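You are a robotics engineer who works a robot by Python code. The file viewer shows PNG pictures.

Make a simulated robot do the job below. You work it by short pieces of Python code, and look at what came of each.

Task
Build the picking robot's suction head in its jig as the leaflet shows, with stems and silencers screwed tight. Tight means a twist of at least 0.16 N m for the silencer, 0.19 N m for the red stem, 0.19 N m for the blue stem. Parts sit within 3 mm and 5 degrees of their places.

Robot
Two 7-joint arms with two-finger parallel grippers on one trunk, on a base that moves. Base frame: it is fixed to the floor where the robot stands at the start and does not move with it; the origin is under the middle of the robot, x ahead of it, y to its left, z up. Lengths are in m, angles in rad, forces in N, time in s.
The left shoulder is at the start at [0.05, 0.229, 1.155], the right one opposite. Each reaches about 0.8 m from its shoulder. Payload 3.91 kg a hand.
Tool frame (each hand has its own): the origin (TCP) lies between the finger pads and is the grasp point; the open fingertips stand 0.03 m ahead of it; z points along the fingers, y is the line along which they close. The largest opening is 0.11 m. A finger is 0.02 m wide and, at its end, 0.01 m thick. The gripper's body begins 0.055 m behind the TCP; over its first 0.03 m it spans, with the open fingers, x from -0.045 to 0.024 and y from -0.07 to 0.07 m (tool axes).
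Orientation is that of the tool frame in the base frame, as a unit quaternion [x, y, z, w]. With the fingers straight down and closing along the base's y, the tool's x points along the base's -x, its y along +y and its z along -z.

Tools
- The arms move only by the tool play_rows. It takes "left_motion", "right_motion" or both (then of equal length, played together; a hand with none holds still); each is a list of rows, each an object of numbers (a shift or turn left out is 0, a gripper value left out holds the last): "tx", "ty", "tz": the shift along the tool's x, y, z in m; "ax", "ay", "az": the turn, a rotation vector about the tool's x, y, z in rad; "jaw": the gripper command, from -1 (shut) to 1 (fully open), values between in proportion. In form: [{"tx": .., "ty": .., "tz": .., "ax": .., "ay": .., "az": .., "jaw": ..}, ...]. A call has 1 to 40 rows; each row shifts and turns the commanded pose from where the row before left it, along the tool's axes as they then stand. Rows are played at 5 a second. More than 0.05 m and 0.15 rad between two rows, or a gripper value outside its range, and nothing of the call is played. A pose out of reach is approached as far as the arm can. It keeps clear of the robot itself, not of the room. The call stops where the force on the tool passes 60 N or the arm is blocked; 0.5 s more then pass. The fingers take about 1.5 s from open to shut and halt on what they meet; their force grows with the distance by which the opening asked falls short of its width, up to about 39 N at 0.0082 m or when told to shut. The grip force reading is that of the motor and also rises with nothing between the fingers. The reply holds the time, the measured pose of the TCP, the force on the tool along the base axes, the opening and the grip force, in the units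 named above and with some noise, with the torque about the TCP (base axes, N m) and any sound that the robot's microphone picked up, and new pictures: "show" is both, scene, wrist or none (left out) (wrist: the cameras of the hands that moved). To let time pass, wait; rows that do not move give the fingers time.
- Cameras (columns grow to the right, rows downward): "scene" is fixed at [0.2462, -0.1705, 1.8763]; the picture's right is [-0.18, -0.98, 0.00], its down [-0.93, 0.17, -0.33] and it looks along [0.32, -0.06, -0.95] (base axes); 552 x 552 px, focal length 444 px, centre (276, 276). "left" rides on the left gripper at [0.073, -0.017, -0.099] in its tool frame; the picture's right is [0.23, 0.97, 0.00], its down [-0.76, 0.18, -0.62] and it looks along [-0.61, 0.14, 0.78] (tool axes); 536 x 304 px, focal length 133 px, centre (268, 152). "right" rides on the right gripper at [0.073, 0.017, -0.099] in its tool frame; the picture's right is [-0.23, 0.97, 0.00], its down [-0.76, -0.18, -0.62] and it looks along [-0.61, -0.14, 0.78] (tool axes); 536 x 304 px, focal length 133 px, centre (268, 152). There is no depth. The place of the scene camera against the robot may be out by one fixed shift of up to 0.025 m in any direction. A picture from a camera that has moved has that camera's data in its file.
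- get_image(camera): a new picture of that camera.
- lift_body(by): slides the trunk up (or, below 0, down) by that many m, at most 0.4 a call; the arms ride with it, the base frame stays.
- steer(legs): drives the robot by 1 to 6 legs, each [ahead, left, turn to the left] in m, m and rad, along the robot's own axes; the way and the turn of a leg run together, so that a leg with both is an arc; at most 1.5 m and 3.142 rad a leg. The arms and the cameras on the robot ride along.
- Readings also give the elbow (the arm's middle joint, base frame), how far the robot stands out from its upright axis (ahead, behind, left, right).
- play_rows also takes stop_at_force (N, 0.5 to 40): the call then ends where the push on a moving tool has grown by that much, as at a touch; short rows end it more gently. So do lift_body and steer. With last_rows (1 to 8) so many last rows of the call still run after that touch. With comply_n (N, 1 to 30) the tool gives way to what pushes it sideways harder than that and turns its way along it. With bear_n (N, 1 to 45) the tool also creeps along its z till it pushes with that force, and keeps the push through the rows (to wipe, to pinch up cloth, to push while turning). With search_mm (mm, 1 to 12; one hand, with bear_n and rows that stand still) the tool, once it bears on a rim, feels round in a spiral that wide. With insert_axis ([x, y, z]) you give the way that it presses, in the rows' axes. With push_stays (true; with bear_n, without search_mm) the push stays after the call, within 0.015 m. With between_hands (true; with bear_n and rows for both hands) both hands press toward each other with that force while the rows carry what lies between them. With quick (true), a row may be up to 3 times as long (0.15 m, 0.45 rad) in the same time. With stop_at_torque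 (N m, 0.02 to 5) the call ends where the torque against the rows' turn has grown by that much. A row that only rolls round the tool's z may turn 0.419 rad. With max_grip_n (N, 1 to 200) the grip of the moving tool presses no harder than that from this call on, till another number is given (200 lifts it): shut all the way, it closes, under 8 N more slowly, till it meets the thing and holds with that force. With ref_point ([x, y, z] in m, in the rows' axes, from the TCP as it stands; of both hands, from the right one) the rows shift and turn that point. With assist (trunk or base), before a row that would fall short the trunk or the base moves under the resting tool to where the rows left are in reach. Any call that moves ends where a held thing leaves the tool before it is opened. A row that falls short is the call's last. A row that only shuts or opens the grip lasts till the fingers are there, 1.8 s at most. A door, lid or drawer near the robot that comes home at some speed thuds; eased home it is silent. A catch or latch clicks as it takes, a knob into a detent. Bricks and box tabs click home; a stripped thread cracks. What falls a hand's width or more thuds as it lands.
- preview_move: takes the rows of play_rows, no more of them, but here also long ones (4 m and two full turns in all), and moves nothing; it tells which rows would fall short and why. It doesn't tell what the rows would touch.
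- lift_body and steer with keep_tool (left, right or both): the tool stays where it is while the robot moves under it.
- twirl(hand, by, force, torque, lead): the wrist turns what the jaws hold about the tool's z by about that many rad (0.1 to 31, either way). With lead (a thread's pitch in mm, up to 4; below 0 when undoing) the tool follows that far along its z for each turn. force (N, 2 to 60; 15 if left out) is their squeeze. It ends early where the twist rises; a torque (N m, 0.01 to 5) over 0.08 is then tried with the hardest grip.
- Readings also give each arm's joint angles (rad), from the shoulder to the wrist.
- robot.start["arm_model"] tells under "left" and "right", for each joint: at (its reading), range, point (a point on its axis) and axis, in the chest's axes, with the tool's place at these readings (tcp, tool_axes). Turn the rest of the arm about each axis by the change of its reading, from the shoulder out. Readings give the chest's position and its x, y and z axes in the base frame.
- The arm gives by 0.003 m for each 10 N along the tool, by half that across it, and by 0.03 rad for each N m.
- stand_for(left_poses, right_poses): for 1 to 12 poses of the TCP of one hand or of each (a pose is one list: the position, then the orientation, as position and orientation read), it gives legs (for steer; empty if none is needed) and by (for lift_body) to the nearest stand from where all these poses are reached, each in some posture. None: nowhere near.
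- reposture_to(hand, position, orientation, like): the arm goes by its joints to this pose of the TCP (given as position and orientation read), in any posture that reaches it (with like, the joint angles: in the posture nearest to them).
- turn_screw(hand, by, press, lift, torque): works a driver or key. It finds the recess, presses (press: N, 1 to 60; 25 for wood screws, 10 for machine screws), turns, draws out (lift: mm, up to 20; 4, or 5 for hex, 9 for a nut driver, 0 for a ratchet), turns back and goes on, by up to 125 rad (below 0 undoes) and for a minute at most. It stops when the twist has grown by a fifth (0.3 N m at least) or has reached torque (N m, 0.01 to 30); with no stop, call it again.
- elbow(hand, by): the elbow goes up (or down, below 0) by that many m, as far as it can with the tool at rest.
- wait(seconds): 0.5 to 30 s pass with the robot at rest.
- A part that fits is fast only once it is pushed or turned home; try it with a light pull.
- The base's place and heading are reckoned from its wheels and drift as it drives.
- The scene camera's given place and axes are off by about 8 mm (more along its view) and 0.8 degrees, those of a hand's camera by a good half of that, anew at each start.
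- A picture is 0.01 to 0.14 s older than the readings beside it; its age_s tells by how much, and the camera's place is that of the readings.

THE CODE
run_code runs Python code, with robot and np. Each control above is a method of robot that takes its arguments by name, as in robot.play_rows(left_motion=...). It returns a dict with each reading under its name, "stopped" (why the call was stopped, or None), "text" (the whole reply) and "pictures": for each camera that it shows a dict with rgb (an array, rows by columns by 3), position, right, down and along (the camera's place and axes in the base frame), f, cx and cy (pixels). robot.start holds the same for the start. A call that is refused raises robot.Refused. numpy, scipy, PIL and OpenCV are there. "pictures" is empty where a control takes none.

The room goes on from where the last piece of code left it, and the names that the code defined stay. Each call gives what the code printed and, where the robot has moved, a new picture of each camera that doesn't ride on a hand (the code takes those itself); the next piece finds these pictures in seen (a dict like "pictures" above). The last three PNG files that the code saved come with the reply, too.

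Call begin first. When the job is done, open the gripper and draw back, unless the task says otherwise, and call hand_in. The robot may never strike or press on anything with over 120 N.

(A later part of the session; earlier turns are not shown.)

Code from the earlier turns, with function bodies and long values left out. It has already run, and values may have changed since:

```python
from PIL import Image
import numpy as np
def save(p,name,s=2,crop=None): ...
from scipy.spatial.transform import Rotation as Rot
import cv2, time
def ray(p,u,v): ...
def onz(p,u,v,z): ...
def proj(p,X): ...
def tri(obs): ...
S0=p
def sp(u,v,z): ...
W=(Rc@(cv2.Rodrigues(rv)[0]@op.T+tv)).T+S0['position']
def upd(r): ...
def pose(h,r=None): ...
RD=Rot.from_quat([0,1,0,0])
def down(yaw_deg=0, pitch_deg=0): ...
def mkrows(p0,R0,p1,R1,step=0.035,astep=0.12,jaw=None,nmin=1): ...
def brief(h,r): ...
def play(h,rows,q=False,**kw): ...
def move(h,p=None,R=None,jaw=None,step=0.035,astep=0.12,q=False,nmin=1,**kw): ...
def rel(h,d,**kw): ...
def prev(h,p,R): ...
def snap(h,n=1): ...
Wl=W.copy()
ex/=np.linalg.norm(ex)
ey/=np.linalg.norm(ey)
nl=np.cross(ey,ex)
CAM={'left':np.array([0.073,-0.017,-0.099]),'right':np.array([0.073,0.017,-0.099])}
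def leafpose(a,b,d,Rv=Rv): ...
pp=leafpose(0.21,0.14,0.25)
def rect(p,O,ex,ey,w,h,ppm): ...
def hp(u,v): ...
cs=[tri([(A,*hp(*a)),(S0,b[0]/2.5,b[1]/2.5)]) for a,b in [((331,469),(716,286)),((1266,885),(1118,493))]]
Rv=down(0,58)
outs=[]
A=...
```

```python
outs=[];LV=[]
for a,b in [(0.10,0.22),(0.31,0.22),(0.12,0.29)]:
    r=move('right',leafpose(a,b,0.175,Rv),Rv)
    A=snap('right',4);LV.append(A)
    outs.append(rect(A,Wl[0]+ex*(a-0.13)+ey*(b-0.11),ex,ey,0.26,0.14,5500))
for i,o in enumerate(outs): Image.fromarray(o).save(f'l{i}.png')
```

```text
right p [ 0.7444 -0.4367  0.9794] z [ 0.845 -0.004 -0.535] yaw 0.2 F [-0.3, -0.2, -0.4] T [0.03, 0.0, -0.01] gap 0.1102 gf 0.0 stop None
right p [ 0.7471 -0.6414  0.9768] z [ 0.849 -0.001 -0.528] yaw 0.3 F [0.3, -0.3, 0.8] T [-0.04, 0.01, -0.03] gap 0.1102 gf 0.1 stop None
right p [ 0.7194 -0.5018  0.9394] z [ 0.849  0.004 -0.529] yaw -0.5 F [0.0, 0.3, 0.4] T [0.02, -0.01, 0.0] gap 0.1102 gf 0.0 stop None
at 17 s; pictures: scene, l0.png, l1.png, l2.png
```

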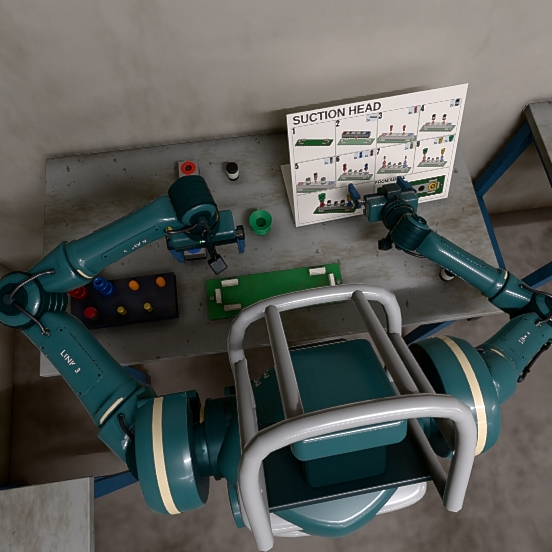

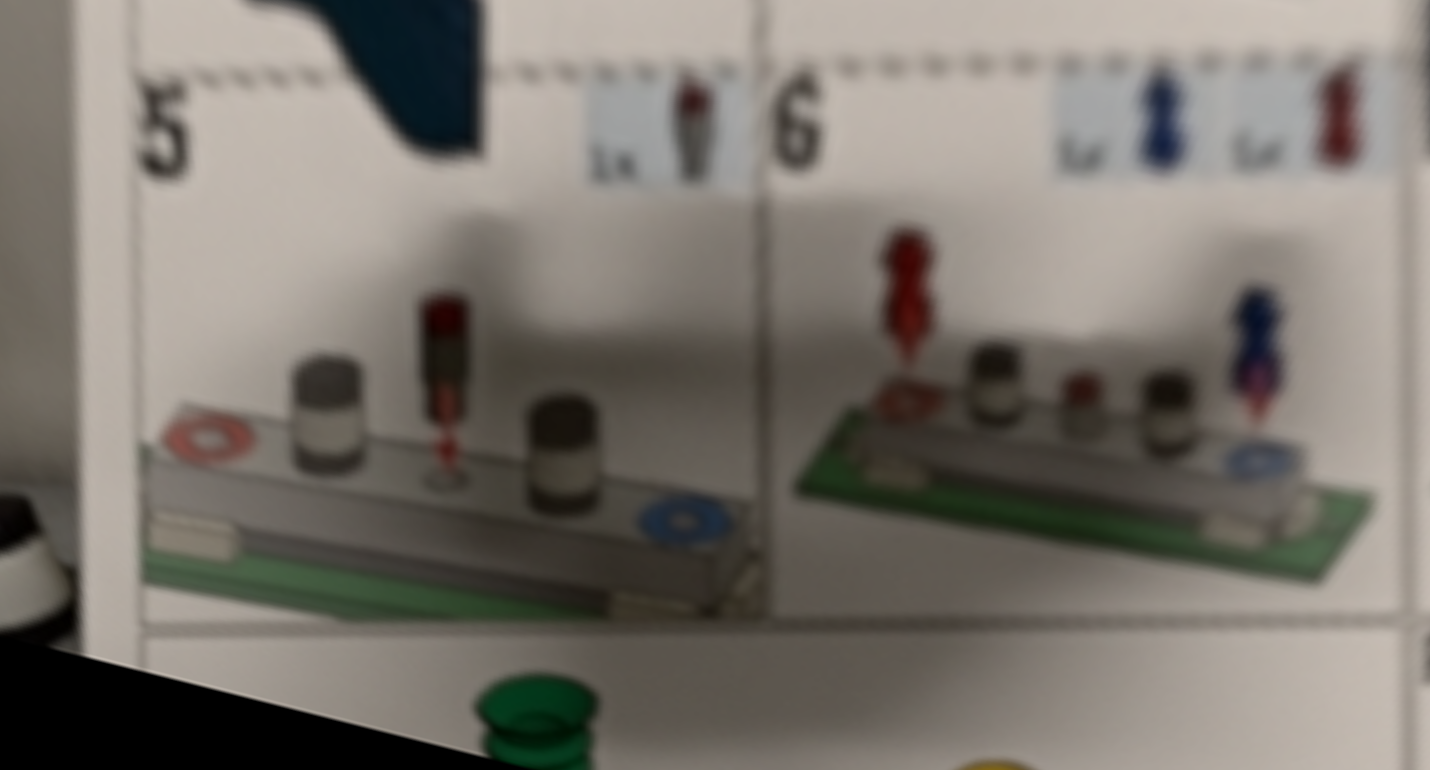

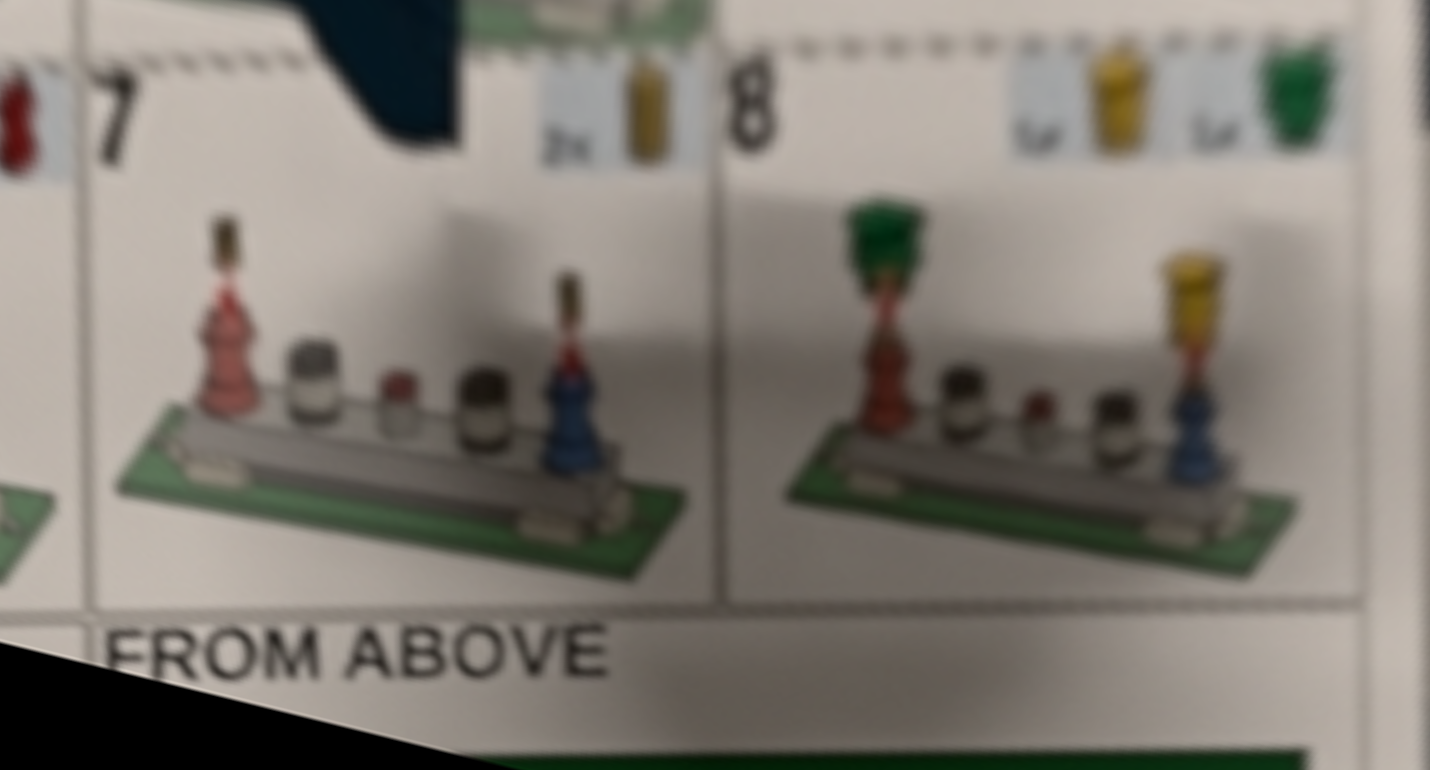

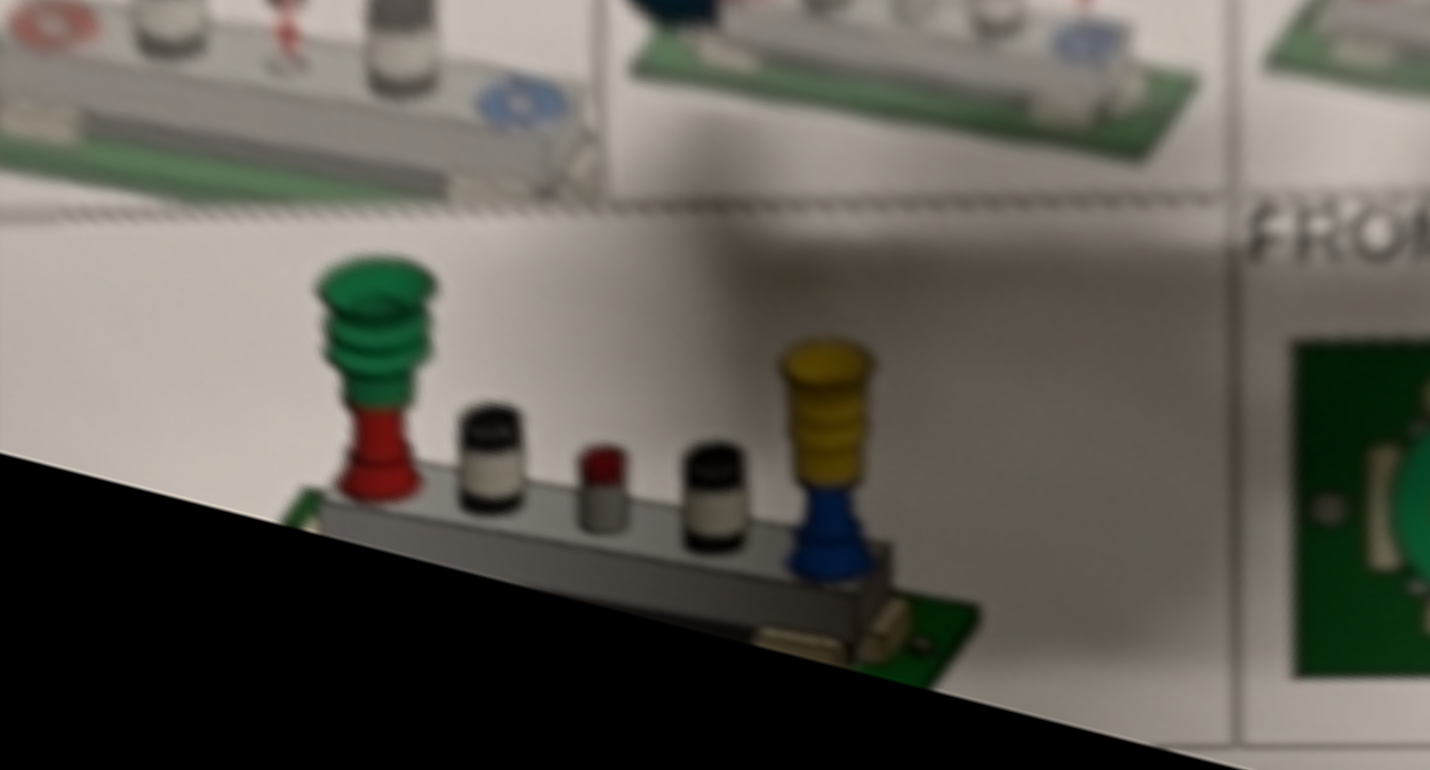

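```python
print(r['text'])
r=move('right',[0.68,-0.5,1.03],down(0,45))
r=move('right',[0.58,-0.42,1.03],down(0,0))
print(r['text'])
A=snap('right',3);B=snap('left',3)
save(np.vstack([A['rgb'][::-1,::-1],B['rgb'][::-1,::-1]]),'a.png',2.5)
```

```text
clock: 17.0
left_position: [0.5828, -0.0948, 1.0703]
left_orientation: [0.003, 1.0, -0.001, 0.0]
left_ft_force: [-0.2, -0.1, -0.1]
left_torque: [0.0, -0.01, 0.0]
left_finger_gap: 0.1101
left_finger_force: 0.0
left_joint angles: [1.681, 0.674, -1.37, 1.958, -1.386, 1.785, -1.827]
left_elbow: [0.4868, 0.1806, 1.1917]
right_position: [0.7194, -0.5018, 0.9394]
right_orientation: [0.001, 0.874, 0.003, 0.485]
right_ft_force: [0.0, 0.3, 0.4]
right_torque: [0.02, -0.01, 0.0]
right_finger_gap: 0.1102
right_finger_force: 0.0
right_joint angles: [0.597, 1.023, -0.824, 2.054, -2.857, 1.007, -2.094]
right_elbow: [0.3413, -0.7095, 1.0216]
right hand out of reach, approached as far as the arm can: row 5 (row 5: joint 5 at its end (1 is at the shoulder); short by 0.018 m and 0.0 rad)
right joints allow a turn about the tool's z of: [5.585, -0.873]
trunk travel left (down, up): [-0.381, 0.122]
robot x, y, heading: [0.1897, -0.2234, -0.001]
stands out: [0.567, 0.295, 0.47, 0.559]
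chest position: [0.185, -0.2222, 1.1606]
chest axes: [[1.0, -0.0062, -0.0001], [0.0062, 1.0, 0.0], [0.0001, 0.0, 1.0]]
right p [ 0.6816 -0.4994  1.0281] z [ 0.706  0.002 -0.708] yaw -0.1 F [-0.1, 0.1, 0.0] T [0.01, -0.01, 0.0] gap 0.1102 gf 0.0 stop None
right p [ 0.5795 -0.4212  1.0305] z [ 0.004 -0.004 -1.   ] yaw -0.3 F [0.1, -0.3, 0.6] T [-0.04, 0.02, 0.0] gap 0.1102 gf 0.1 stop None
clock: 19.9
left_position: [0.5826, -0.095, 1.0705]
left_orientation: [0.003, 1.0, -0.001, 0.0]
left_ft_force: [0.0, 0.5, -0.4]
left_torque: [0.0, 0.02, 0.0]
left_finger_gap: 0.1101
left_finger_force: 0.0
left_joint angles: [1.681, 0.674, -1.372, 1.958, -1.388, 1.784, -1.827]
left_elbow: [0.496, 0.1849, 1.1925]
right_position: [0.5795, -0.4212, 1.0305]
right_orientation: [0.003, 1.0, -0.002, 0.002]
right_ft_force: [0.1, -0.3, 0.6]
right_torque: [-0.04, 0.02, 0.0]
right_finger_gap: 0.1102
right_finger_force: 0.1
right_joint angles: [1.302, 0.826, -1.044, 2.046, -1.592, 1.946, -1.976]
right_elbow: [0.4509, -0.6677, 1.1139]
right joints allow a turn about the tool's z of: [4.887, -0.873]
trunk travel left (down, up): [-0.381, 0.122]
robot x, y, heading: [0.1897, -0.2233, -0.001]
stands out: [0.441, 0.295, 0.47, 0.514]
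chest position: [0.1848, -0.2224, 1.1614]
chest axes: [[1.0, -0.0062, 0.0002], [0.0062, 1.0, 0.0002], [-0.0002, -0.0002, 1.0]]
at 20 s; pictures: scene, a.png
```

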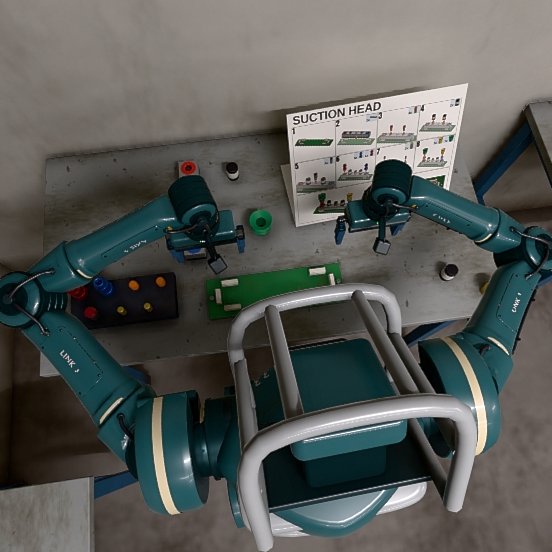

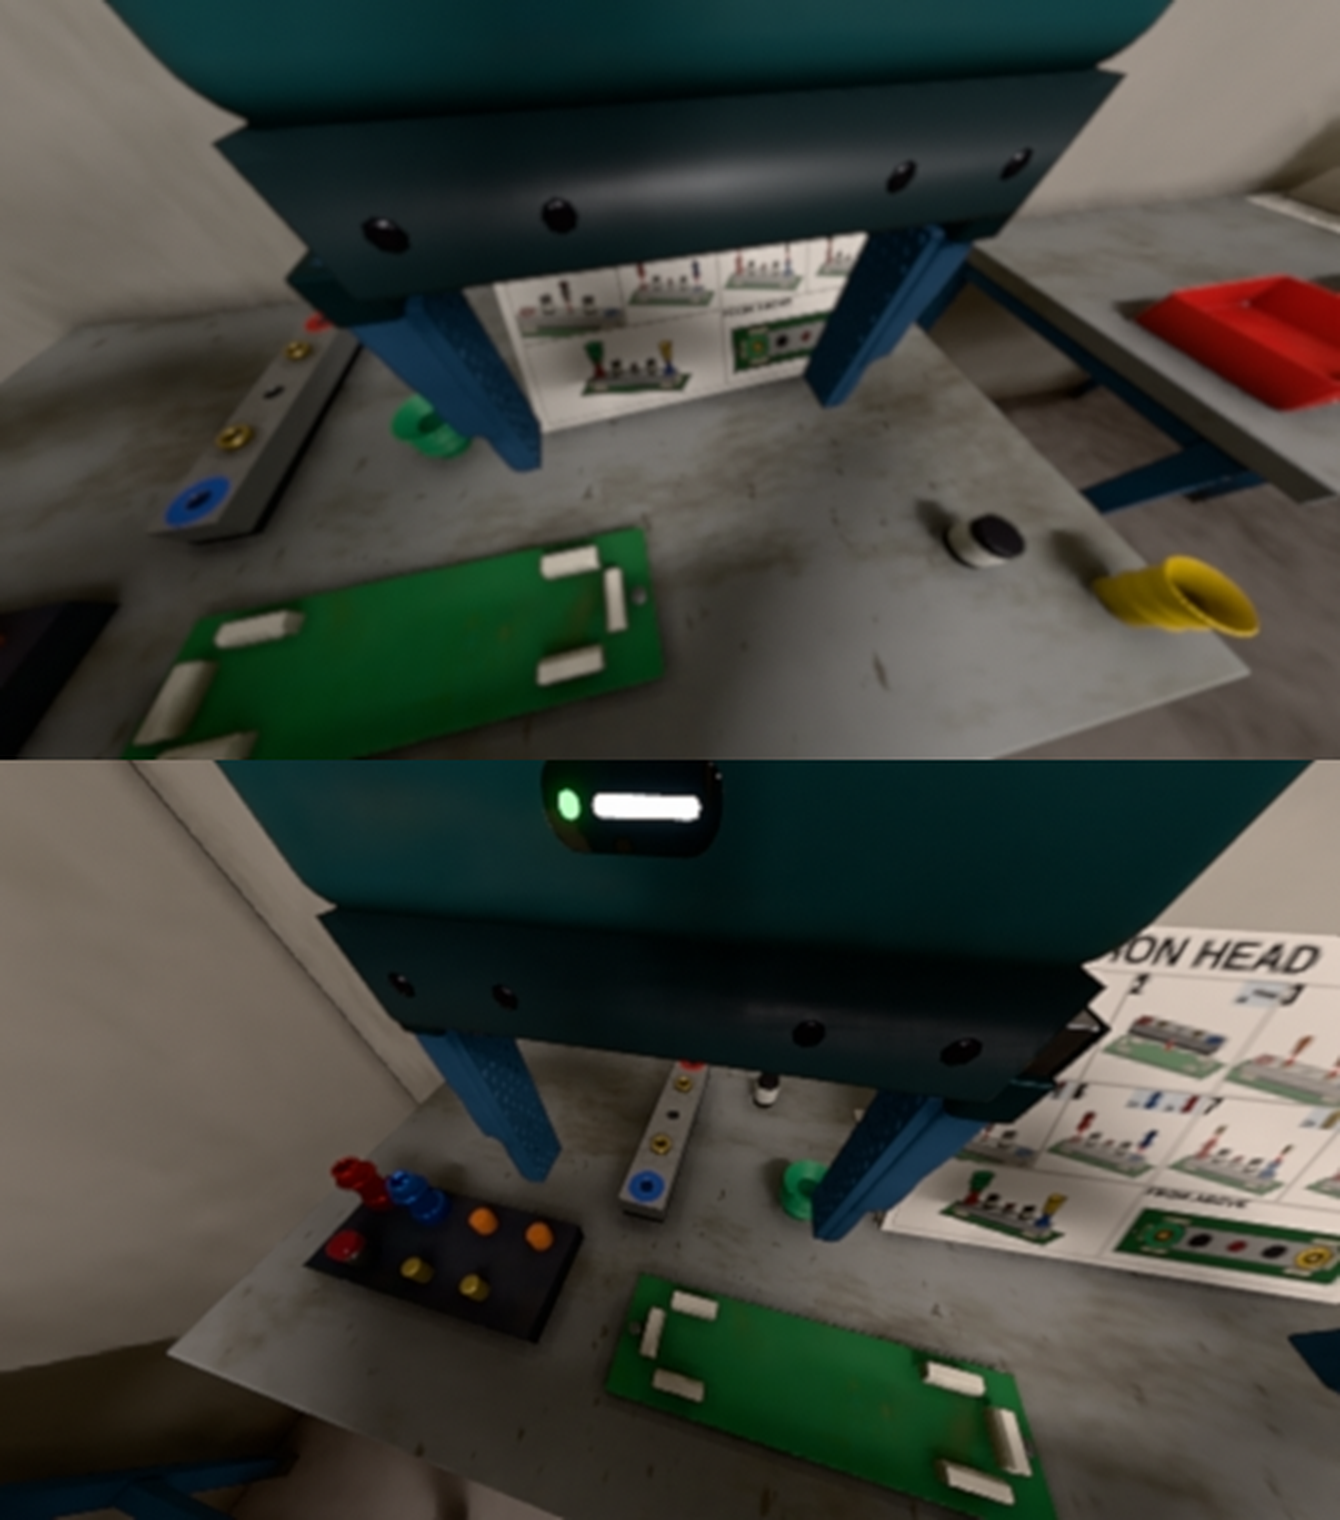

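```python
KNOWN=('clock','left_','right_','trunk travel','robot x','stands out','chest ','left joints allow','right joints allow')
def extra(r):
    return [l for l in r['text'].split('\n') if not l.startswith(KNOWN)]
def brief(h,r):
    p,R=pose(h,r); z=R.apply([0,0,1]); x=R.apply([-1,0,0])
    print(h,'p',p,'z',np.round(z,3),'yaw %.1f'%np.degrees(np.arctan2(x[1],x[0])),'F',r.get(h+'_mean force',r[h+'_ft_force']),'T',r[h+'_torque'],'gap',r[h+'_finger_gap'],'gf',r[h+'_finger_force'],'j7',r[h+'_joint angles'][6],'stop',r['stopped'],extra(r))
def snap(h,n=1):
    rs=[robot.get_image(camera=h) for i in range(n)]
    ps=[x['pictures'][h] for x in rs]
    p=dict(ps[-1]); p['rgb']=np.mean([x['rgb'] for x in ps],axis=0).round().astype(np.uint8)
    if h!='scene': p['tcp']=pose(h); p['hand']=h
    return p
def look(h,n=3):
    upd(robot.wait(seconds=0.5)); return snap(h,n)
CL=[]
for x,y,z,yw,pt in [(0.58,-0.10,0.95,0,0),(0.66,-0.04,0.99,0,0),(0.70,-0.02,0.92,0,0),(0.68,0.0,0.94,-45,0),(0.80,-0.04,0.95,0,0),(0.68,-0.08,0.94,45,0),(0.70,-0.08,0.95,90,0),(0.72,-0.06,0.95,135,0),(0.72,-0.04,0.96,180,0)]:
    r=move('left',[x,y,z],down(yw,pt)); CL.append(look('left'))
def sheet(ps,name,s=1.0,cols=3):
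    ims=[p['rgb'][::-1,::-1] if isinstance(p,dict) else p for p in ps]
    while len(ims)%cols: ims.append(np.zeros_like(ims[0]))
    save(np.vstack([np.hstack(ims[i:i+cols]) for i in range(0,len(ims),cols)]),name,s)
sheet(CL,'a.png')
for p in CL:
    t,R=p['tcp']; print(R.inv().apply(p['position']-t),R.inv().apply(p['along']),R.inv().apply(p['right']))
```

```text
left p [ 0.5798 -0.0987  0.9498] z [-0.     0.004 -1.   ] yaw 0.2 F [0.3, -0.5, -1.1] T [0.0, 0.02, 0.0] gap 0.1101 gf 0.0 j7 -1.813 stop None []
left p [ 0.661  -0.0409  0.99  ] z [ 0.004 -0.004 -1.   ] yaw -0.3 F [-0.2, 0.4, -0.4] T [0.05, 0.01, 0.02] gap 0.1101 gf 0.1 j7 -2.155 stop None []
left p [ 0.6986 -0.0223  0.9189] z [-0.004  0.    -1.   ] yaw -0.3 F [-0.3, -0.1, 0.6] T [0.02, -0.01, -0.03] gap 0.1101 gf 0.2 j7 -2.307 stop None []
left p [ 0.6817 -0.0007  0.9399] z [ 0.001  0.002 -1.   ] yaw -41.6 F [0.0, 0.4, -0.7] T [-0.01, -0.01, 0.01] gap 0.1101 gf 0.0 j7 -3.014 stop None ['left hand out of reach, approached as far as the arm can: row 7 (row 7: joint 7 at its end (1 is at the shoulder); short by 0.003 m and 0.07 rad)']
left p [ 0.7992 -0.0407  0.9478] z [-0.002  0.002 -1.   ] yaw 0.2 F [-0.5, -0.2, 0.1] T [0.02, -0.03, 0.0] gap 0.1101 gf 0.1 j7 -2.592 stop None []
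left p [ 0.6784 -0.0796  0.9413] z [ 0.001  0.003 -1.   ] yaw 45.2 F [0.5, -0.9, -0.8] T [-0.01, 0.02, 0.01] gap 0.1101 gf 0.0 j7 -1.335 stop None []
left p [ 0.7024 -0.0794  0.9515] z [ 0.004 -0.001 -1.   ] yaw 90.3 F [0.9, 0.6, 0.0] T [0.0, -0.02, 0.01] gap 0.1101 gf 0.0 j7 -0.616 stop None []
left p [ 0.7205 -0.0595  0.9479] z [-0.004 -0.005 -1.   ] yaw 135.0 F [0.3, -0.1, 0.6] T [-0.03, 0.0, 0.05] gap 0.1101 gf 0.0 j7 0.072 stop None []
left p [ 0.7193 -0.04    0.9592] z [-0.004 -0.002 -1.   ] yaw 180.0 F [-0.7, 0.3, 1.1] T [0.03, -0.01, -0.03] gap 0.1101 gf 0.0 j7 0.827 stop None []
[ 0.0727 -0.0172 -0.0986] [-0.6087  0.1409  0.7807] [0.227  0.9739 0.0012]
[ 0.0732 -0.0189 -0.0991] [-0.6068  0.1411  0.7822] [ 0.2262  0.9741 -0.0003]
[ 0.0708 -0.0174 -0.0996] [-0.6062  0.1401  0.7829] [0.2269 0.9739 0.0015]
[ 0.0722 -0.0169 -0.0992] [-0.6075  0.1428  0.7814] [ 0.2282  0.9736 -0.0005]
[ 0.0716 -0.0183 -0.0992] [-0.6068  0.1438  0.7818] [ 0.2292  0.9734 -0.0013]
[ 0.0725 -0.0177 -0.0994] [-0.6067  0.1438  0.7818] [ 0.2272  0.9738 -0.0029]
[ 0.0743 -0.018  -0.0978] [-0.6067  0.1445  0.7816] [ 0.2292  0.9733 -0.002 ]
[ 0.0742 -0.0164 -0.1001] [-0.6066  0.1414  0.7824] [0.2277 0.9737 0.0006]
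[ 0.0743 -0.0167 -0.1009] [-0.606   0.1425  0.7826] [ 0.2272  0.9738 -0.0014]
at 38 s; pictures: scene, a.png
```

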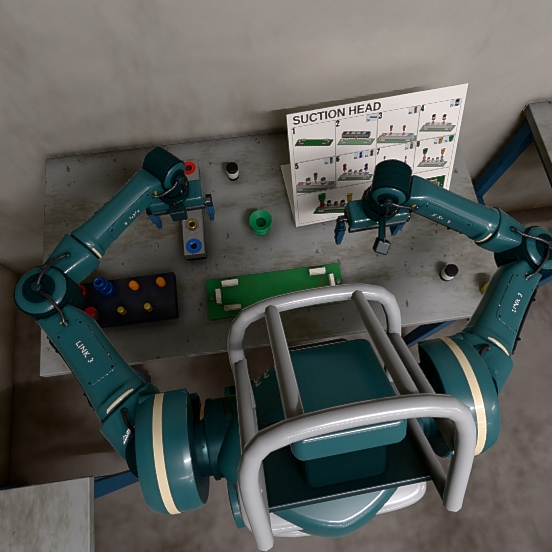

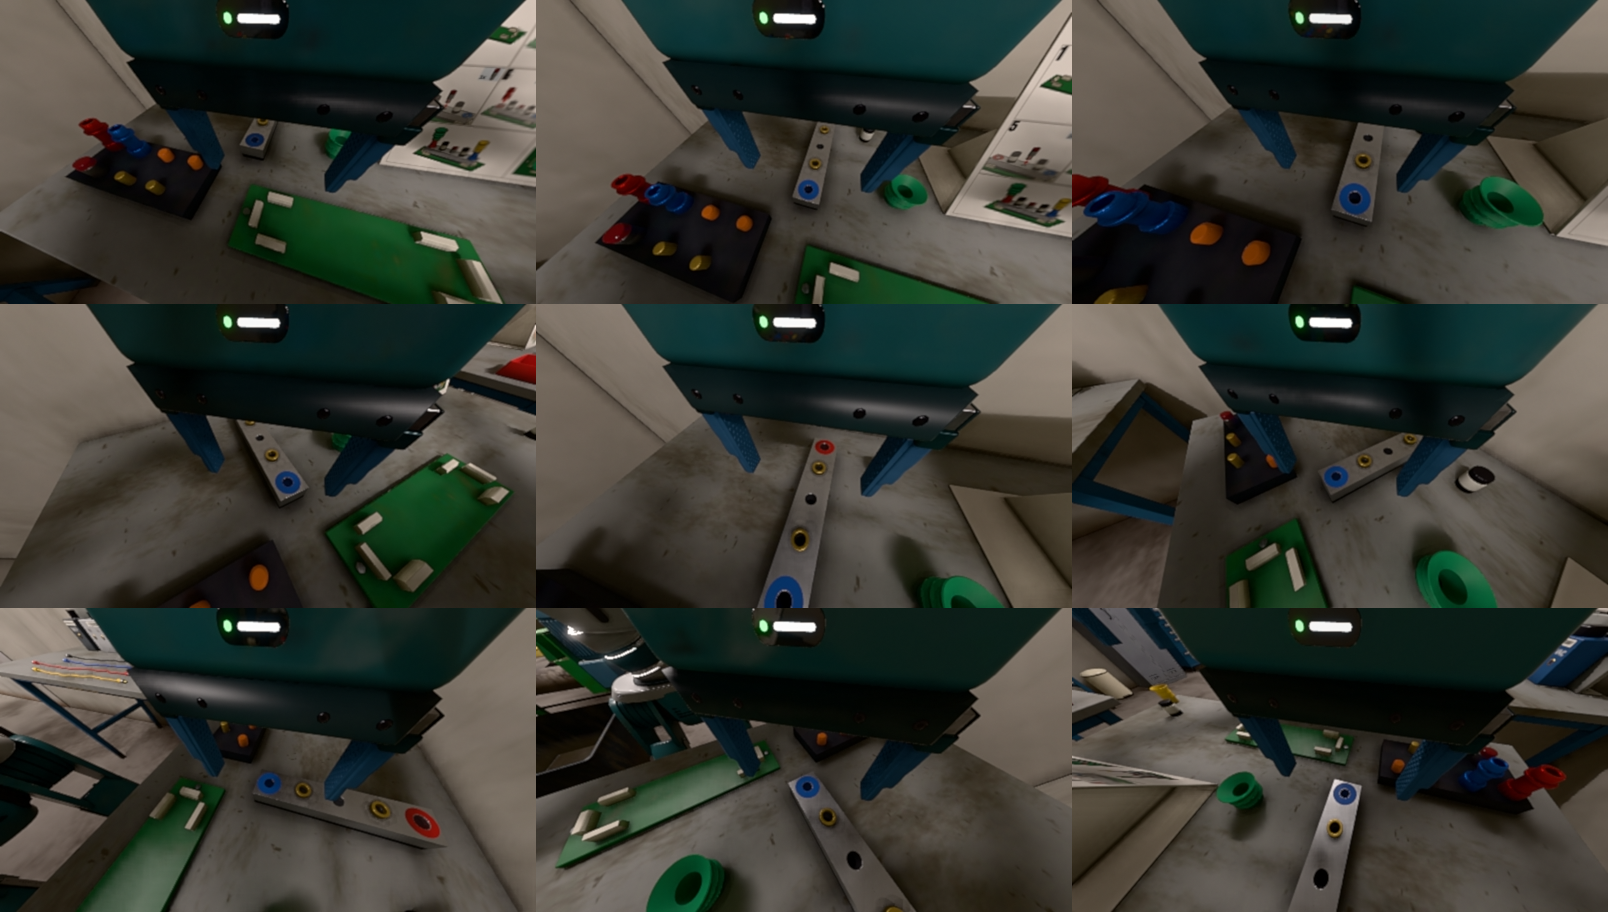

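```python
def top(p,c,half=0.04,ppm=4000,hy=None):
    # top-down view around c ; image up=+x, right=-y
    hy=hy or half
    return rect(p,np.array(c)+[half,hy,0],[0,-1,0],[-1,0,0],2*hy,2*half,ppm)
def top2w(c,u,v,half=0.04,ppm=4000,hy=None):
    hy=hy or half
    return np.array(c)+[half-v/ppm,hy-u/ppm,0]
def colmask(im,col):
    f=im.astype(float)+2;R_,G_,B_=f[...,0],f[...,1],f[...,2]
    s=f.sum(-1)
    if col=='blue': return (B_-R_)/s
    if col=='red': return (R_-G_)/s
    if col=='brass': return (G_-B_)/s
    if col=='orange': return (R_-B_)/s
    if col=='green': return (G_-R_)/s
    if col=='yellow': return ((R_+G_)/2-B_)/s
# blue ring rough
obs=[(CL[i],536-(u-536*(i%3)),304-(v-304*(i//3))) for i,(u,v) in [(0,(255,140)),(1,(808,190)),(2,(1353,198)),(3,(288,483)),(5,(1335,476)),(6,(268,783)),(7,(807,786)),(8,(1345,793))]]
Xb,res=tri(obs);print(Xb,res)
sheet([top(p,Xb+[0.12,0,0],0.17,2000,0.045) for p in CL],'a.png',1,9)
```

```text
[ 0.6931 -0.0415  0.84  ] [array([ 0.8, -0.5]), array([1.2, 1.1]), array([0.9, 0.3]), array([1.5, 0.8]), array([-0.2, -0.9]), array([0.6, 0.3]), array([1.5, 0.1]), array([2. , 0.3])]
at 38 s; pictures: a.png
```

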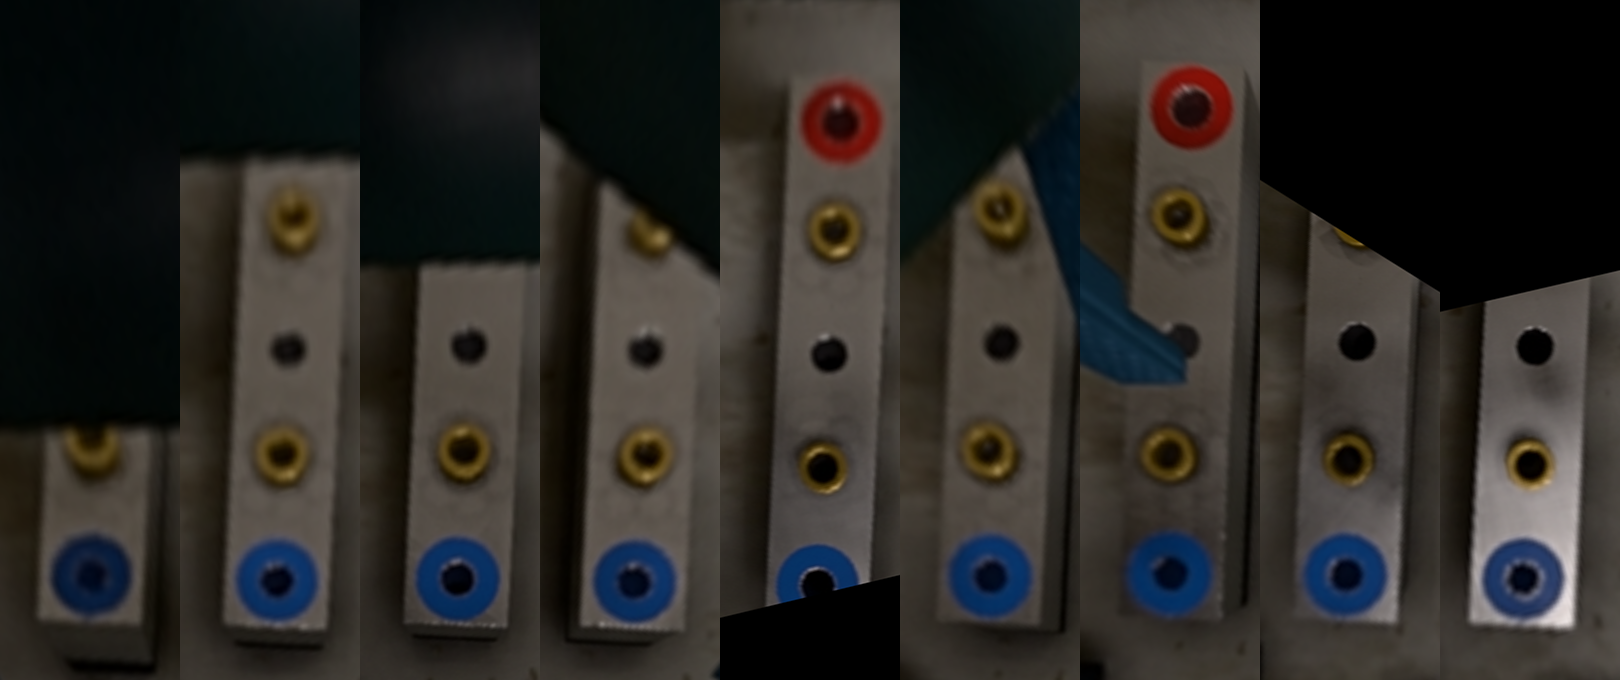

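```python
from scipy.optimize import least_squares
from scipy import ndimage as ndi
def fitcirc(p,c,r,feat,sign=1,dr=0.005,ppm=6000,arc=None,ret=False):
    # fit circle edge in horizontal plane through c; feat decreasing outward if sign=1
    c=np.array(c,float)
    for it in range(3):
        half=r+dr+0.003
        im=top(p,c,half,ppm); F=feat(im)*sign
        F=ndi.gaussian_filter(F,ppm*0.0003)
        th=np.linspace(0,2*np.pi,72,endpoint=False)
        if arc is not None: th=np.radians(np.linspace(arc[0],arc[1],48))
        rr=np.arange(max(r-dr,0.001),r+dr,0.5/ppm)
        dx=np.cos(th)[:,None]*rr;dy=np.sin(th)[:,None]*rr
        prof=ndi.map_coordinates(F,[(half-dx)*ppm,(half-dy)*ppm],order=1)
        g=-np.gradient(prof,axis=1); k=g.argmax(1); w=g.max(1); w=np.clip(w/np.median(w),0,1)
        P=np.c_[np.cos(th)*rr[k],np.sin(th)*rr[k]]
        s=least_squares(lambda q:(np.hypot(P[:,0]-q[0],P[:,1]-q[1])-q[2])*w*1000,[0,0,r],loss='cauchy',f_scale=0.3)
        c[:2]+=s.x[:2]; r=s.x[2]; dr=max(dr*0.6,0.002)
    return c,r,np.median(np.abs(s.fun))
gray=lambda im: np.log(im.astype(float).mean(-1)+8)
fb=lambda im:colmask(im,'blue'); fr=lambda im:colmask(im,'red')
OBS=[] # (view, name, u,v)
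for i,p in enumerate(CL):
    for nm,c,r_,f,sg,ok in [('blue',Xb,0.02,fb,1,[0,1,2,3,5,6,7,8]),('mid',Xb+[0.116,-0.006,0],0.0085,gray,-1,[1,2,3,4,5,7,8]),('red',Xb+[0.232,-0.013,0],0.02,fr,1,[4,6])]:
        if i in ok:
            cc,rr,e=fitcirc(p,c,r_,f,sg,0.006); print(i,nm,cc,round(rr,4),round(e,2)); OBS.append((i,nm,*proj(p,cc)))
sheet([top(p,[0.70,-0.05,0.80],0.22,1200) for p in CL],'a.png',1,3)
```

```text
0 blue [ 0.6954 -0.042   0.84  ] 0.0179 0.52
1 blue [ 0.6929 -0.0449  0.84  ] 0.0193 0.36
1 mid [ 0.8085 -0.0502  0.84  ] 0.0067 0.26
2 blue [ 0.6937 -0.0452  0.84  ] 0.02 0.18
2 mid [ 0.8103 -0.0507  0.84  ] 0.0071 0.24
3 blue [ 0.6922 -0.0436  0.84  ] 0.0193 0.27
3 mid [ 0.807  -0.0482  0.84  ] 0.0064 0.27
4 mid [ 0.8059 -0.051   0.84  ] 0.0076 0.16
4 red [ 0.922 -0.057  0.84 ] 0.0183 0.33
5 blue [ 0.6952 -0.0413  0.84  ] 0.0198 0.32
5 mid [ 0.8118 -0.0468  0.84  ] 0.007 0.24
6 blue [ 0.6962 -0.0411  0.84  ] 0.0204 0.43
6 red [ 0.9296 -0.0523  0.84  ] 0.0196 0.33
7 blue [ 0.6961 -0.039   0.84  ] 0.0194 0.37
7 mid [ 0.8121 -0.0449  0.84  ] 0.0084 0.09
8 blue [ 0.6939 -0.0378  0.84  ] 0.0186 0.24
8 mid [ 0.8099 -0.0438  0.84  ] 0.0083 0.1
at 38 s; pictures: a.png
```

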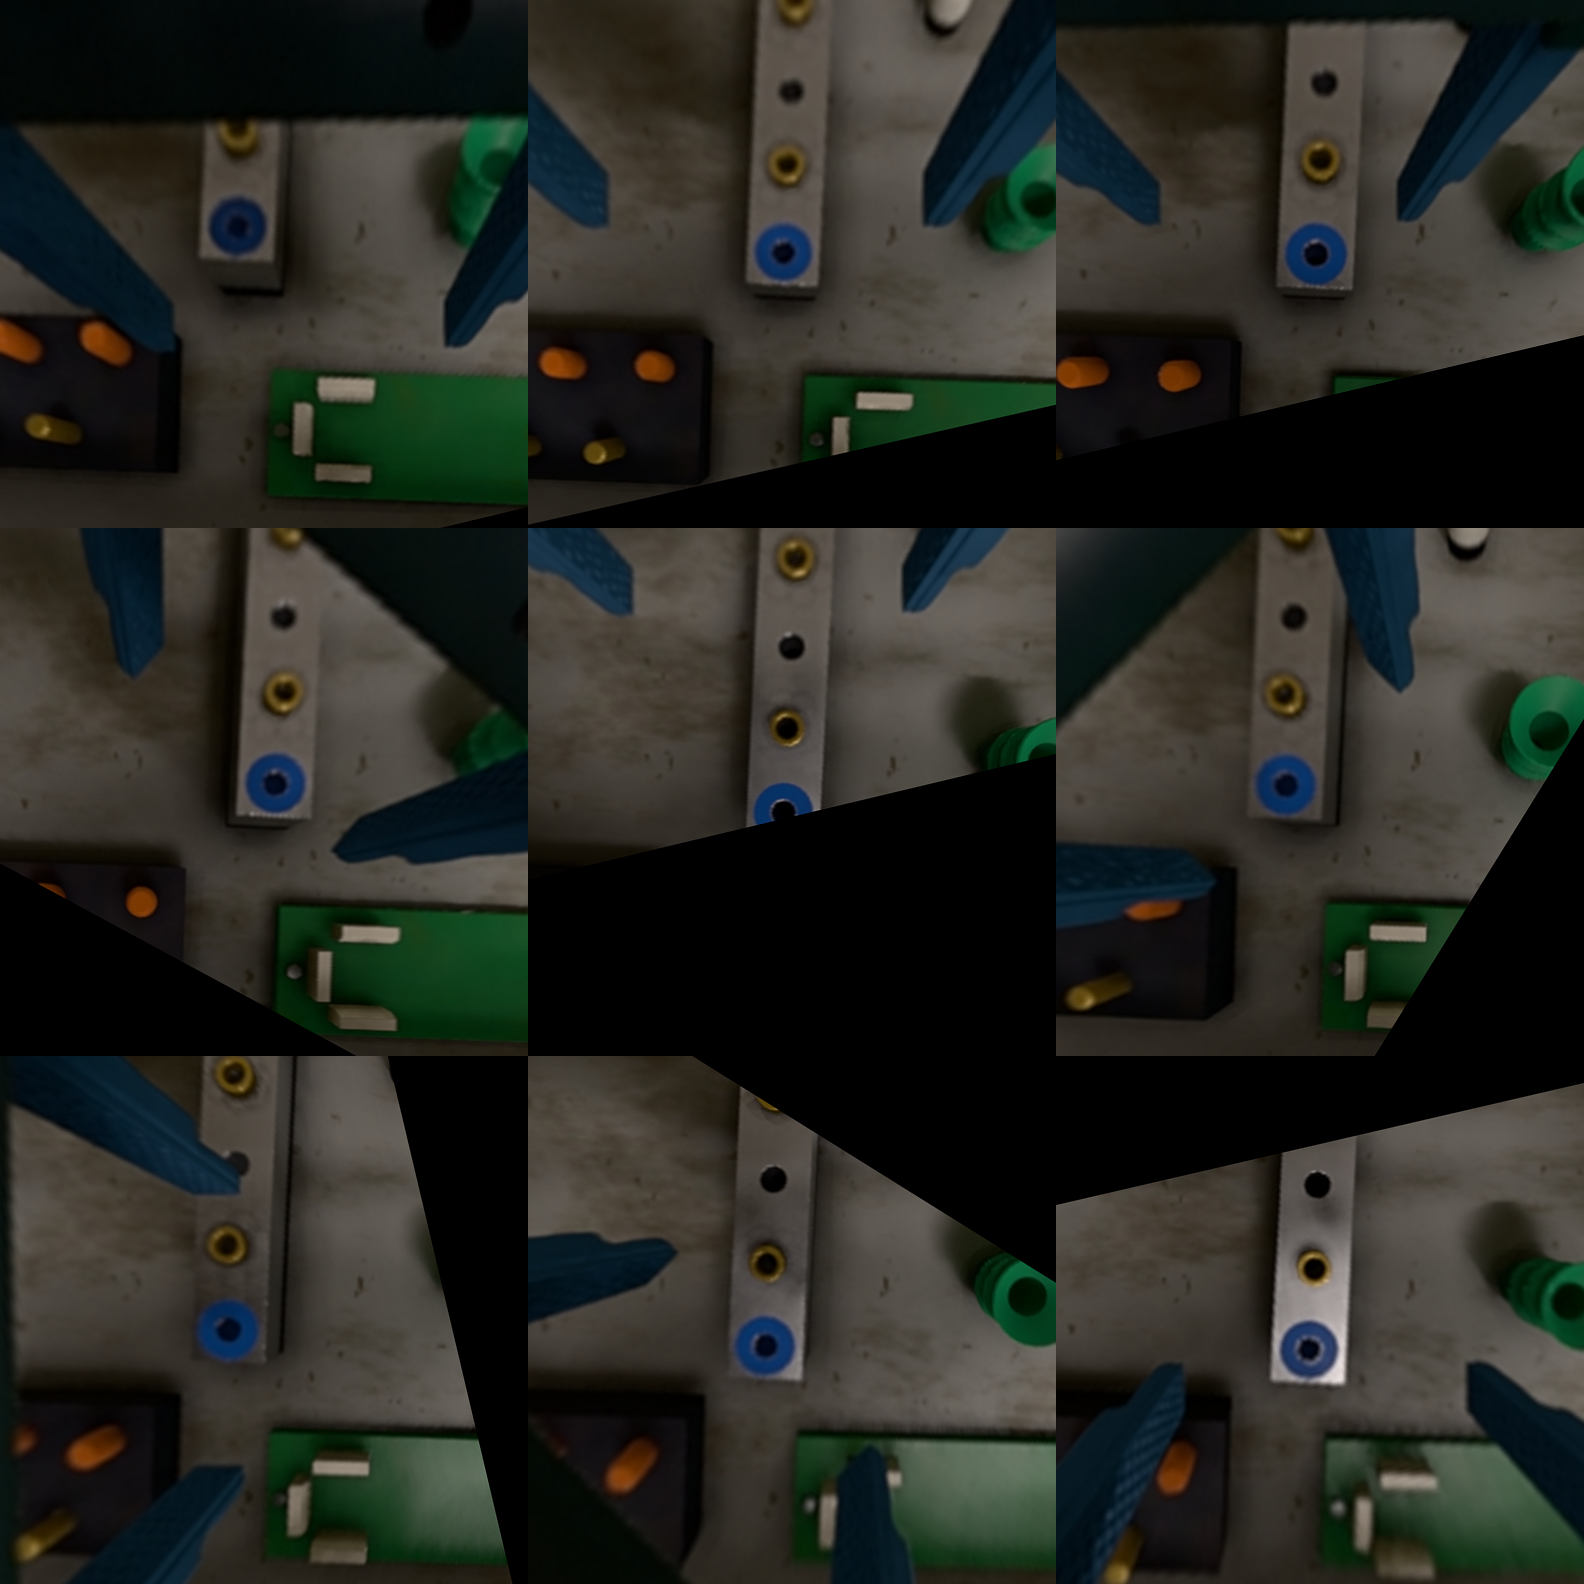

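```python
def tablefeat(views,c=(0.68,-0.1,0.80),half=0.28,hy=0.40,ppm=1500,srch=0.012,hw=0.016):
    c=np.array(c);ims=[];ms=[]
    for p in views:
        im=top(p,c,half,ppm,hy); f=im.astype(float); s=f.sum(-1)+1
        ok=(f.mean(-1)>35)&((f[...,0]-f[...,2])/s>-0.005)&((f[...,0]-f[...,2])/s<0.13)&(np.abs(f[...,0]-f[...,1])/s<0.05)&((f[...,1]-f[...,0])/s<0.012)
        ok=ndi.binary_closing(ok,iterations=4)
        g=gray(im); d=ndi.gaussian_filter(g,1.8)-ndi.gaussian_filter(g,6)
        ims.append(d.astype(np.float32)); ms.append(ndi.minimum_filter(ok,int(2*hw*ppm)+5))
    h=int(hw*ppm);S=int(srch*ppm);pts=[];out=[]
    for i,(d,m) in enumerate(zip(ims,ms)):
        loc=(d==ndi.minimum_filter(d,25))&(d<-0.05)&m
        for v,u in zip(*np.nonzero(loc)):
            if min(u,v)<h+S+1 or v>=d.shape[0]-h-S-1 or u>=d.shape[1]-h-S-1: continue
            if any(np.hypot(u-a,v-b)<0.015*ppm for a,b in pts): continue
            T=d[v-h:v+h+1,u-h:u+h+1]
            gy,gx=np.gradient(T);ev=np.linalg.eigvalsh([[np.sum(gx*gx),np.sum(gx*gy)],[np.sum(gx*gy),np.sum(gy*gy)]])
            if ev[0]<0.25*ev[1]: continue
            o=[(i,u,v)]
            for j,(d2,m2) in enumerate(zip(ims,ms)):
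                if j==i or not m2[v,u]: continue
                Rr=cv2.matchTemplate(d2[v-h-S:v+h+S+1,u-h-S:u+h+S+1],T,cv2.TM_CCOEFF_NORMED)
                b,a=np.unravel_index(Rr.argmax(),Rr.shape)
                if Rr.max()<0.7 or min(a,b)==0 or max(a,b)==2*S: continue
                da=0.5*(Rr[b,a-1]-Rr[b,a+1])/(Rr[b,a-1]-2*Rr[b,a]+Rr[b,a+1]);db=0.5*(Rr[b-1,a]-Rr[b+1,a])/(Rr[b-1,a]-2*Rr[b,a]+Rr[b+1,a])
                o.append((j,u+a+da-S,v+b+db-S))
            if len(o)>=3:
                pts.append((u,v)); nm='t%d'%len(pts)
                for j,a,b in o: out.append((j,nm,*proj(views[j],top2w(c,a,b,half,ppm,hy))))
    return out
TO=tablefeat(CL); print(len(TO),len(set(o[1] for o in TO)))
NOM={}
def nominal(h):
    s=-1 if h=='left' else 1
    ps=[p for p in (CL if h=='left' else CR)]
    t=np.mean([p['tcp'][1].inv().apply(p['position']-p['tcp'][0]) for p in ps],0)
    R=Rot.concatenate([p['tcp'][1].inv()*Rot.from_matrix(np.array([p['right'],p['down'],p['along']]).T) for p in ps]).mean()
    NOM[h]=(t,R)
nominal('left')
def corr(p,q,mode):
    if mode=='cam':
        o=np.array(p['position']);R=Rot.from_matrix(np.array([p['right'],p['down'],p['along']]).T)
    else:
        t,Rt=p['tcp'];n=NOM[p['hand']];o=t+Rt.apply(n[0]);R=Rt*n[1]
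    o=o+R.apply(q[:3]);M=(R*Rot.from_rotvec(q[3:6])).as_matrix()
    d=dict(p);d.update(position=o,right=M[:,0],down=M[:,1],along=M[:,2],f=p['f']*(1+(q[6] if len(q)>6 else 0)));return d
def BA(views,obs,mode,nq=6,verbose=True):
    names=sorted(set(o[1] for o in obs));X0=np.array([tri([(views[o[0]],o[2],o[3]) for o in obs if o[1]==n])[0] for n in names])
    ist=np.array([n[0]=='t' for n in names]); vi=np.array([o[0] for o in obs]);pi=np.array([names.index(o[1]) for o in obs]);uv=np.array([o[2:4] for o in obs])
    def res(x):
        q=x[:nq];X=x[nq+1:].reshape(-1,3);cs=[corr(p,q,mode) for p in views]
        O=np.array([c['position'] for c in cs]);M=np.array([[c['right'],c['down'],c['along']] for c in cs])
        d=np.einsum('nij,nj->ni',M[vi],X[pi]-O[vi]);e=d[:,:2]/d[:,2:]*cs[0]['f']+[cs[0]['cx'],cs[0]['cy']]-uv
        return np.r_[e.ravel(),(X[ist,2]-x[nq])*1000,q[:3]/0.01,q[3:6]/0.02]
    s=least_squares(res,np.r_[np.zeros(nq),0.80,X0.ravel()],loss='soft_l1',f_scale=0.4,x_scale=0.001,max_nfev=60)
    e=s.fun[:2*len(obs)].reshape(-1,2);X=dict(zip(names,s.x[nq+1:].reshape(-1,3)))
    if verbose:
        print(mode,'q',s.x[:nq],'zt',s.x[nq],'med',np.median(np.hypot(*e.T)),'cost',s.cost,{k:v for k,v in X.items() if k[0]!='t'})
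        print(np.array([np.median(e[vi==i],0) if (vi==i).any() else [0,0] for i in range(len(views))]).round(2).tolist())
    return s.x[:nq],X
for mode in ['cam','tcp']:
    for nq in [6,7]: BA(CL,OBS+TO,mode,nq)
```

```text
164 34
cam q [ 0.0024  0.001   0.0019 -0.0063 -0.0018  0.0122] zt 0.805319954161705 med 0.2595827357861768 cost 11.56657332742864 {'blue': array([ 0.6938, -0.0411,  0.845 ]), 'mid': array([ 0.8069, -0.0478,  0.8448]), 'red': array([ 0.9208, -0.0548,  0.8437])}
[[0.09, -0.15], [0.16, 0.29], [0.19, -0.06], [-0.09, 0.05], [0.04, -0.02], [-0.5, -0.43], [-0.05, 0.07], [0.03, 0.1], [0.08, -0.12]]
cam q [ 0.0024  0.0007  0.0005 -0.007  -0.0019  0.0122  0.0079] zt 0.8051747684665862 med 0.2582918366518731 cost 10.994972747859201 {'blue': array([ 0.6938, -0.0411,  0.8447]), 'mid': array([ 0.8071, -0.0478,  0.8442]), 'red': array([ 0.9211, -0.0547,  0.8431])}
[[0.1, -0.17], [0.15, 0.2], [0.23, -0.01], [-0.1, 0.05], [0.09, -0.05], [-0.57, -0.42], [-0.08, 0.1], [0.02, 0.11], [0.14, -0.1]]
tcp q [0.0026 0.0055 0.0006 0.0044 0.0009 0.009 ] zt 0.808690072124787 med 0.2764884475542008 cost 11.183113086524047 {'blue': array([ 0.693 , -0.0401,  0.8486]), 'mid': array([ 0.8056, -0.0464,  0.8479]), 'red': array([ 0.918 , -0.0533,  0.8503])}
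[[0.11, 0.14], [-0.29, -0.25], [0.13, 0.41], [-0.21, -0.2], [-0.01, 0.05], [-0.05, 0.02], [0.15, -0.12], [0.11, 0.31], [-0.02, -0.15]]
tcp q [ 0.0025  0.0063  0.0019  0.0051  0.0011  0.0088 -0.01  ] zt 0.8095229360082772 med 0.2612733221798202 cost 10.364922468659223 {'blue': array([ 0.6931, -0.0401,  0.8496]), 'mid': array([ 0.8054, -0.0465,  0.8492]), 'red': array([ 0.9174, -0.0534,  0.8518])}
[[0.13, 0.18], [-0.21, -0.11], [0.09, 0.32], [-0.2, -0.2], [0.0, 0.01], [-0.08, 0.0], [0.18, -0.12], [0.08, 0.32], [-0.05, -0.13]]
at 38 s; pictures: none, as the robot has not moved
```

```python
for i in range(3):
    g=robot.get_image(camera='left');print(g['pictures']['left']['position'],g['pictures']['left']['along'],g['pictures']['left']['age_s'],list(g.keys()))
def tilt(yaw,pitch,roll): return Rot.from_euler('z',yaw,degrees=True)*Rot.from_euler('x',roll,degrees=True)*Rot.from_euler('y',-pitch,degrees=True)*RD
for x,y,z,yw,pt,ro in [(0.72,-0.04,0.96,100,-25,0),(0.72,-0.06,0.96,90,25,0),(0.72,-0.04,0.96,20,30,0),(0.68,-0.04,0.96,0,-20,0),(0.70,-0.06,0.96,0,0,-25),(0.70,-0.02,0.96,0,0,20)]:
    r=move('left',[x,y,z],tilt(yw,pt,ro)); CL.append(look('left'))
sheet(CL[9:],'a.png')
for p in CL[9:]:
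    t,R=p['tcp']; print(R.inv().apply(p['position']-t),R.inv().apply(p['along']),R.inv().apply(p['right']))
```

```text
[ 0.7938 -0.0235  1.0598] [-0.6094 -0.1413 -0.7802] 0.036 ['stopped', 'text', 'taken', 'pictures']
[ 0.7938 -0.0235  1.0598] [-0.6094 -0.1413 -0.7802] 0.036 ['stopped', 'text', 'taken', 'pictures']
[ 0.7938 -0.0235  1.0598] [-0.6094 -0.1413 -0.7802] 0.036 ['stopped', 'text', 'taken', 'pictures']
left p [ 0.719  -0.0393  0.9611] z [ 0.08  -0.416 -0.906] yaw 100.0 F [0.0, 0.8, 0.6] T [-0.01, -0.03, -0.01] gap 0.1101 gf 0.1 j7 -0.735 stop None []
left p [ 0.719  -0.0613  0.9605] z [ 0.002  0.424 -0.906] yaw 89.9 F [0.2, 0.1, -0.1] T [0.0, 0.01, 0.02] gap 0.1101 gf 0.0 j7 -0.613 stop None []
left p [ 0.7204 -0.0394  0.9593] z [ 0.466  0.171 -0.868] yaw 20.1 F [-0.5, -0.6, 0.1] T [0.03, -0.02, -0.02] gap 0.1101 gf 0.0 j7 -1.527 stop None []
left p [ 0.6802 -0.0391  0.9616] z [-0.343 -0.002 -0.939] yaw -0.0 F [-0.1, 0.2, -0.3] T [0.0, -0.01, 0.05] gap 0.1101 gf 0.1 j7 -2.391 stop None []
left p [ 0.6988 -0.0597  0.9606] z [-0.006 -0.422 -0.907] yaw -0.1 F [0.5, 0.2, -0.4] T [0.02, -0.01, 0.02] gap 0.1101 gf 0.0 j7 -2.449 stop None []
left p [ 0.702  -0.0207  0.9589] z [-0.     0.339 -0.941] yaw 0.1 F [-0.2, 0.3, 0.5] T [-0.01, -0.03, -0.02] gap 0.1101 gf 0.0 j7 -2.182 stop None []
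[ 0.0751 -0.0174 -0.0997] [-0.607   0.1435  0.7817] [ 0.2297  0.9733 -0.0004]
[ 0.074  -0.0182 -0.0995] [-0.6066  0.1414  0.7824] [0.2274 0.9738 0.0004]
[ 0.0729 -0.0193 -0.0989] [-0.6061  0.1444  0.7822] [ 0.2293  0.9734 -0.0021]
[ 0.0715 -0.0178 -0.0984] [-0.6066  0.1416  0.7823] [ 0.2263  0.9741 -0.0007]
[ 0.0718 -0.0175 -0.0985] [-0.6064  0.1433  0.7821] [ 0.2284  0.9736 -0.0012]
[ 0.0713 -0.0166 -0.0982] [-0.607   0.1407  0.7822] [ 0.2254  0.9743 -0.0003]
at 54 s; pictures: scene, a.png
```

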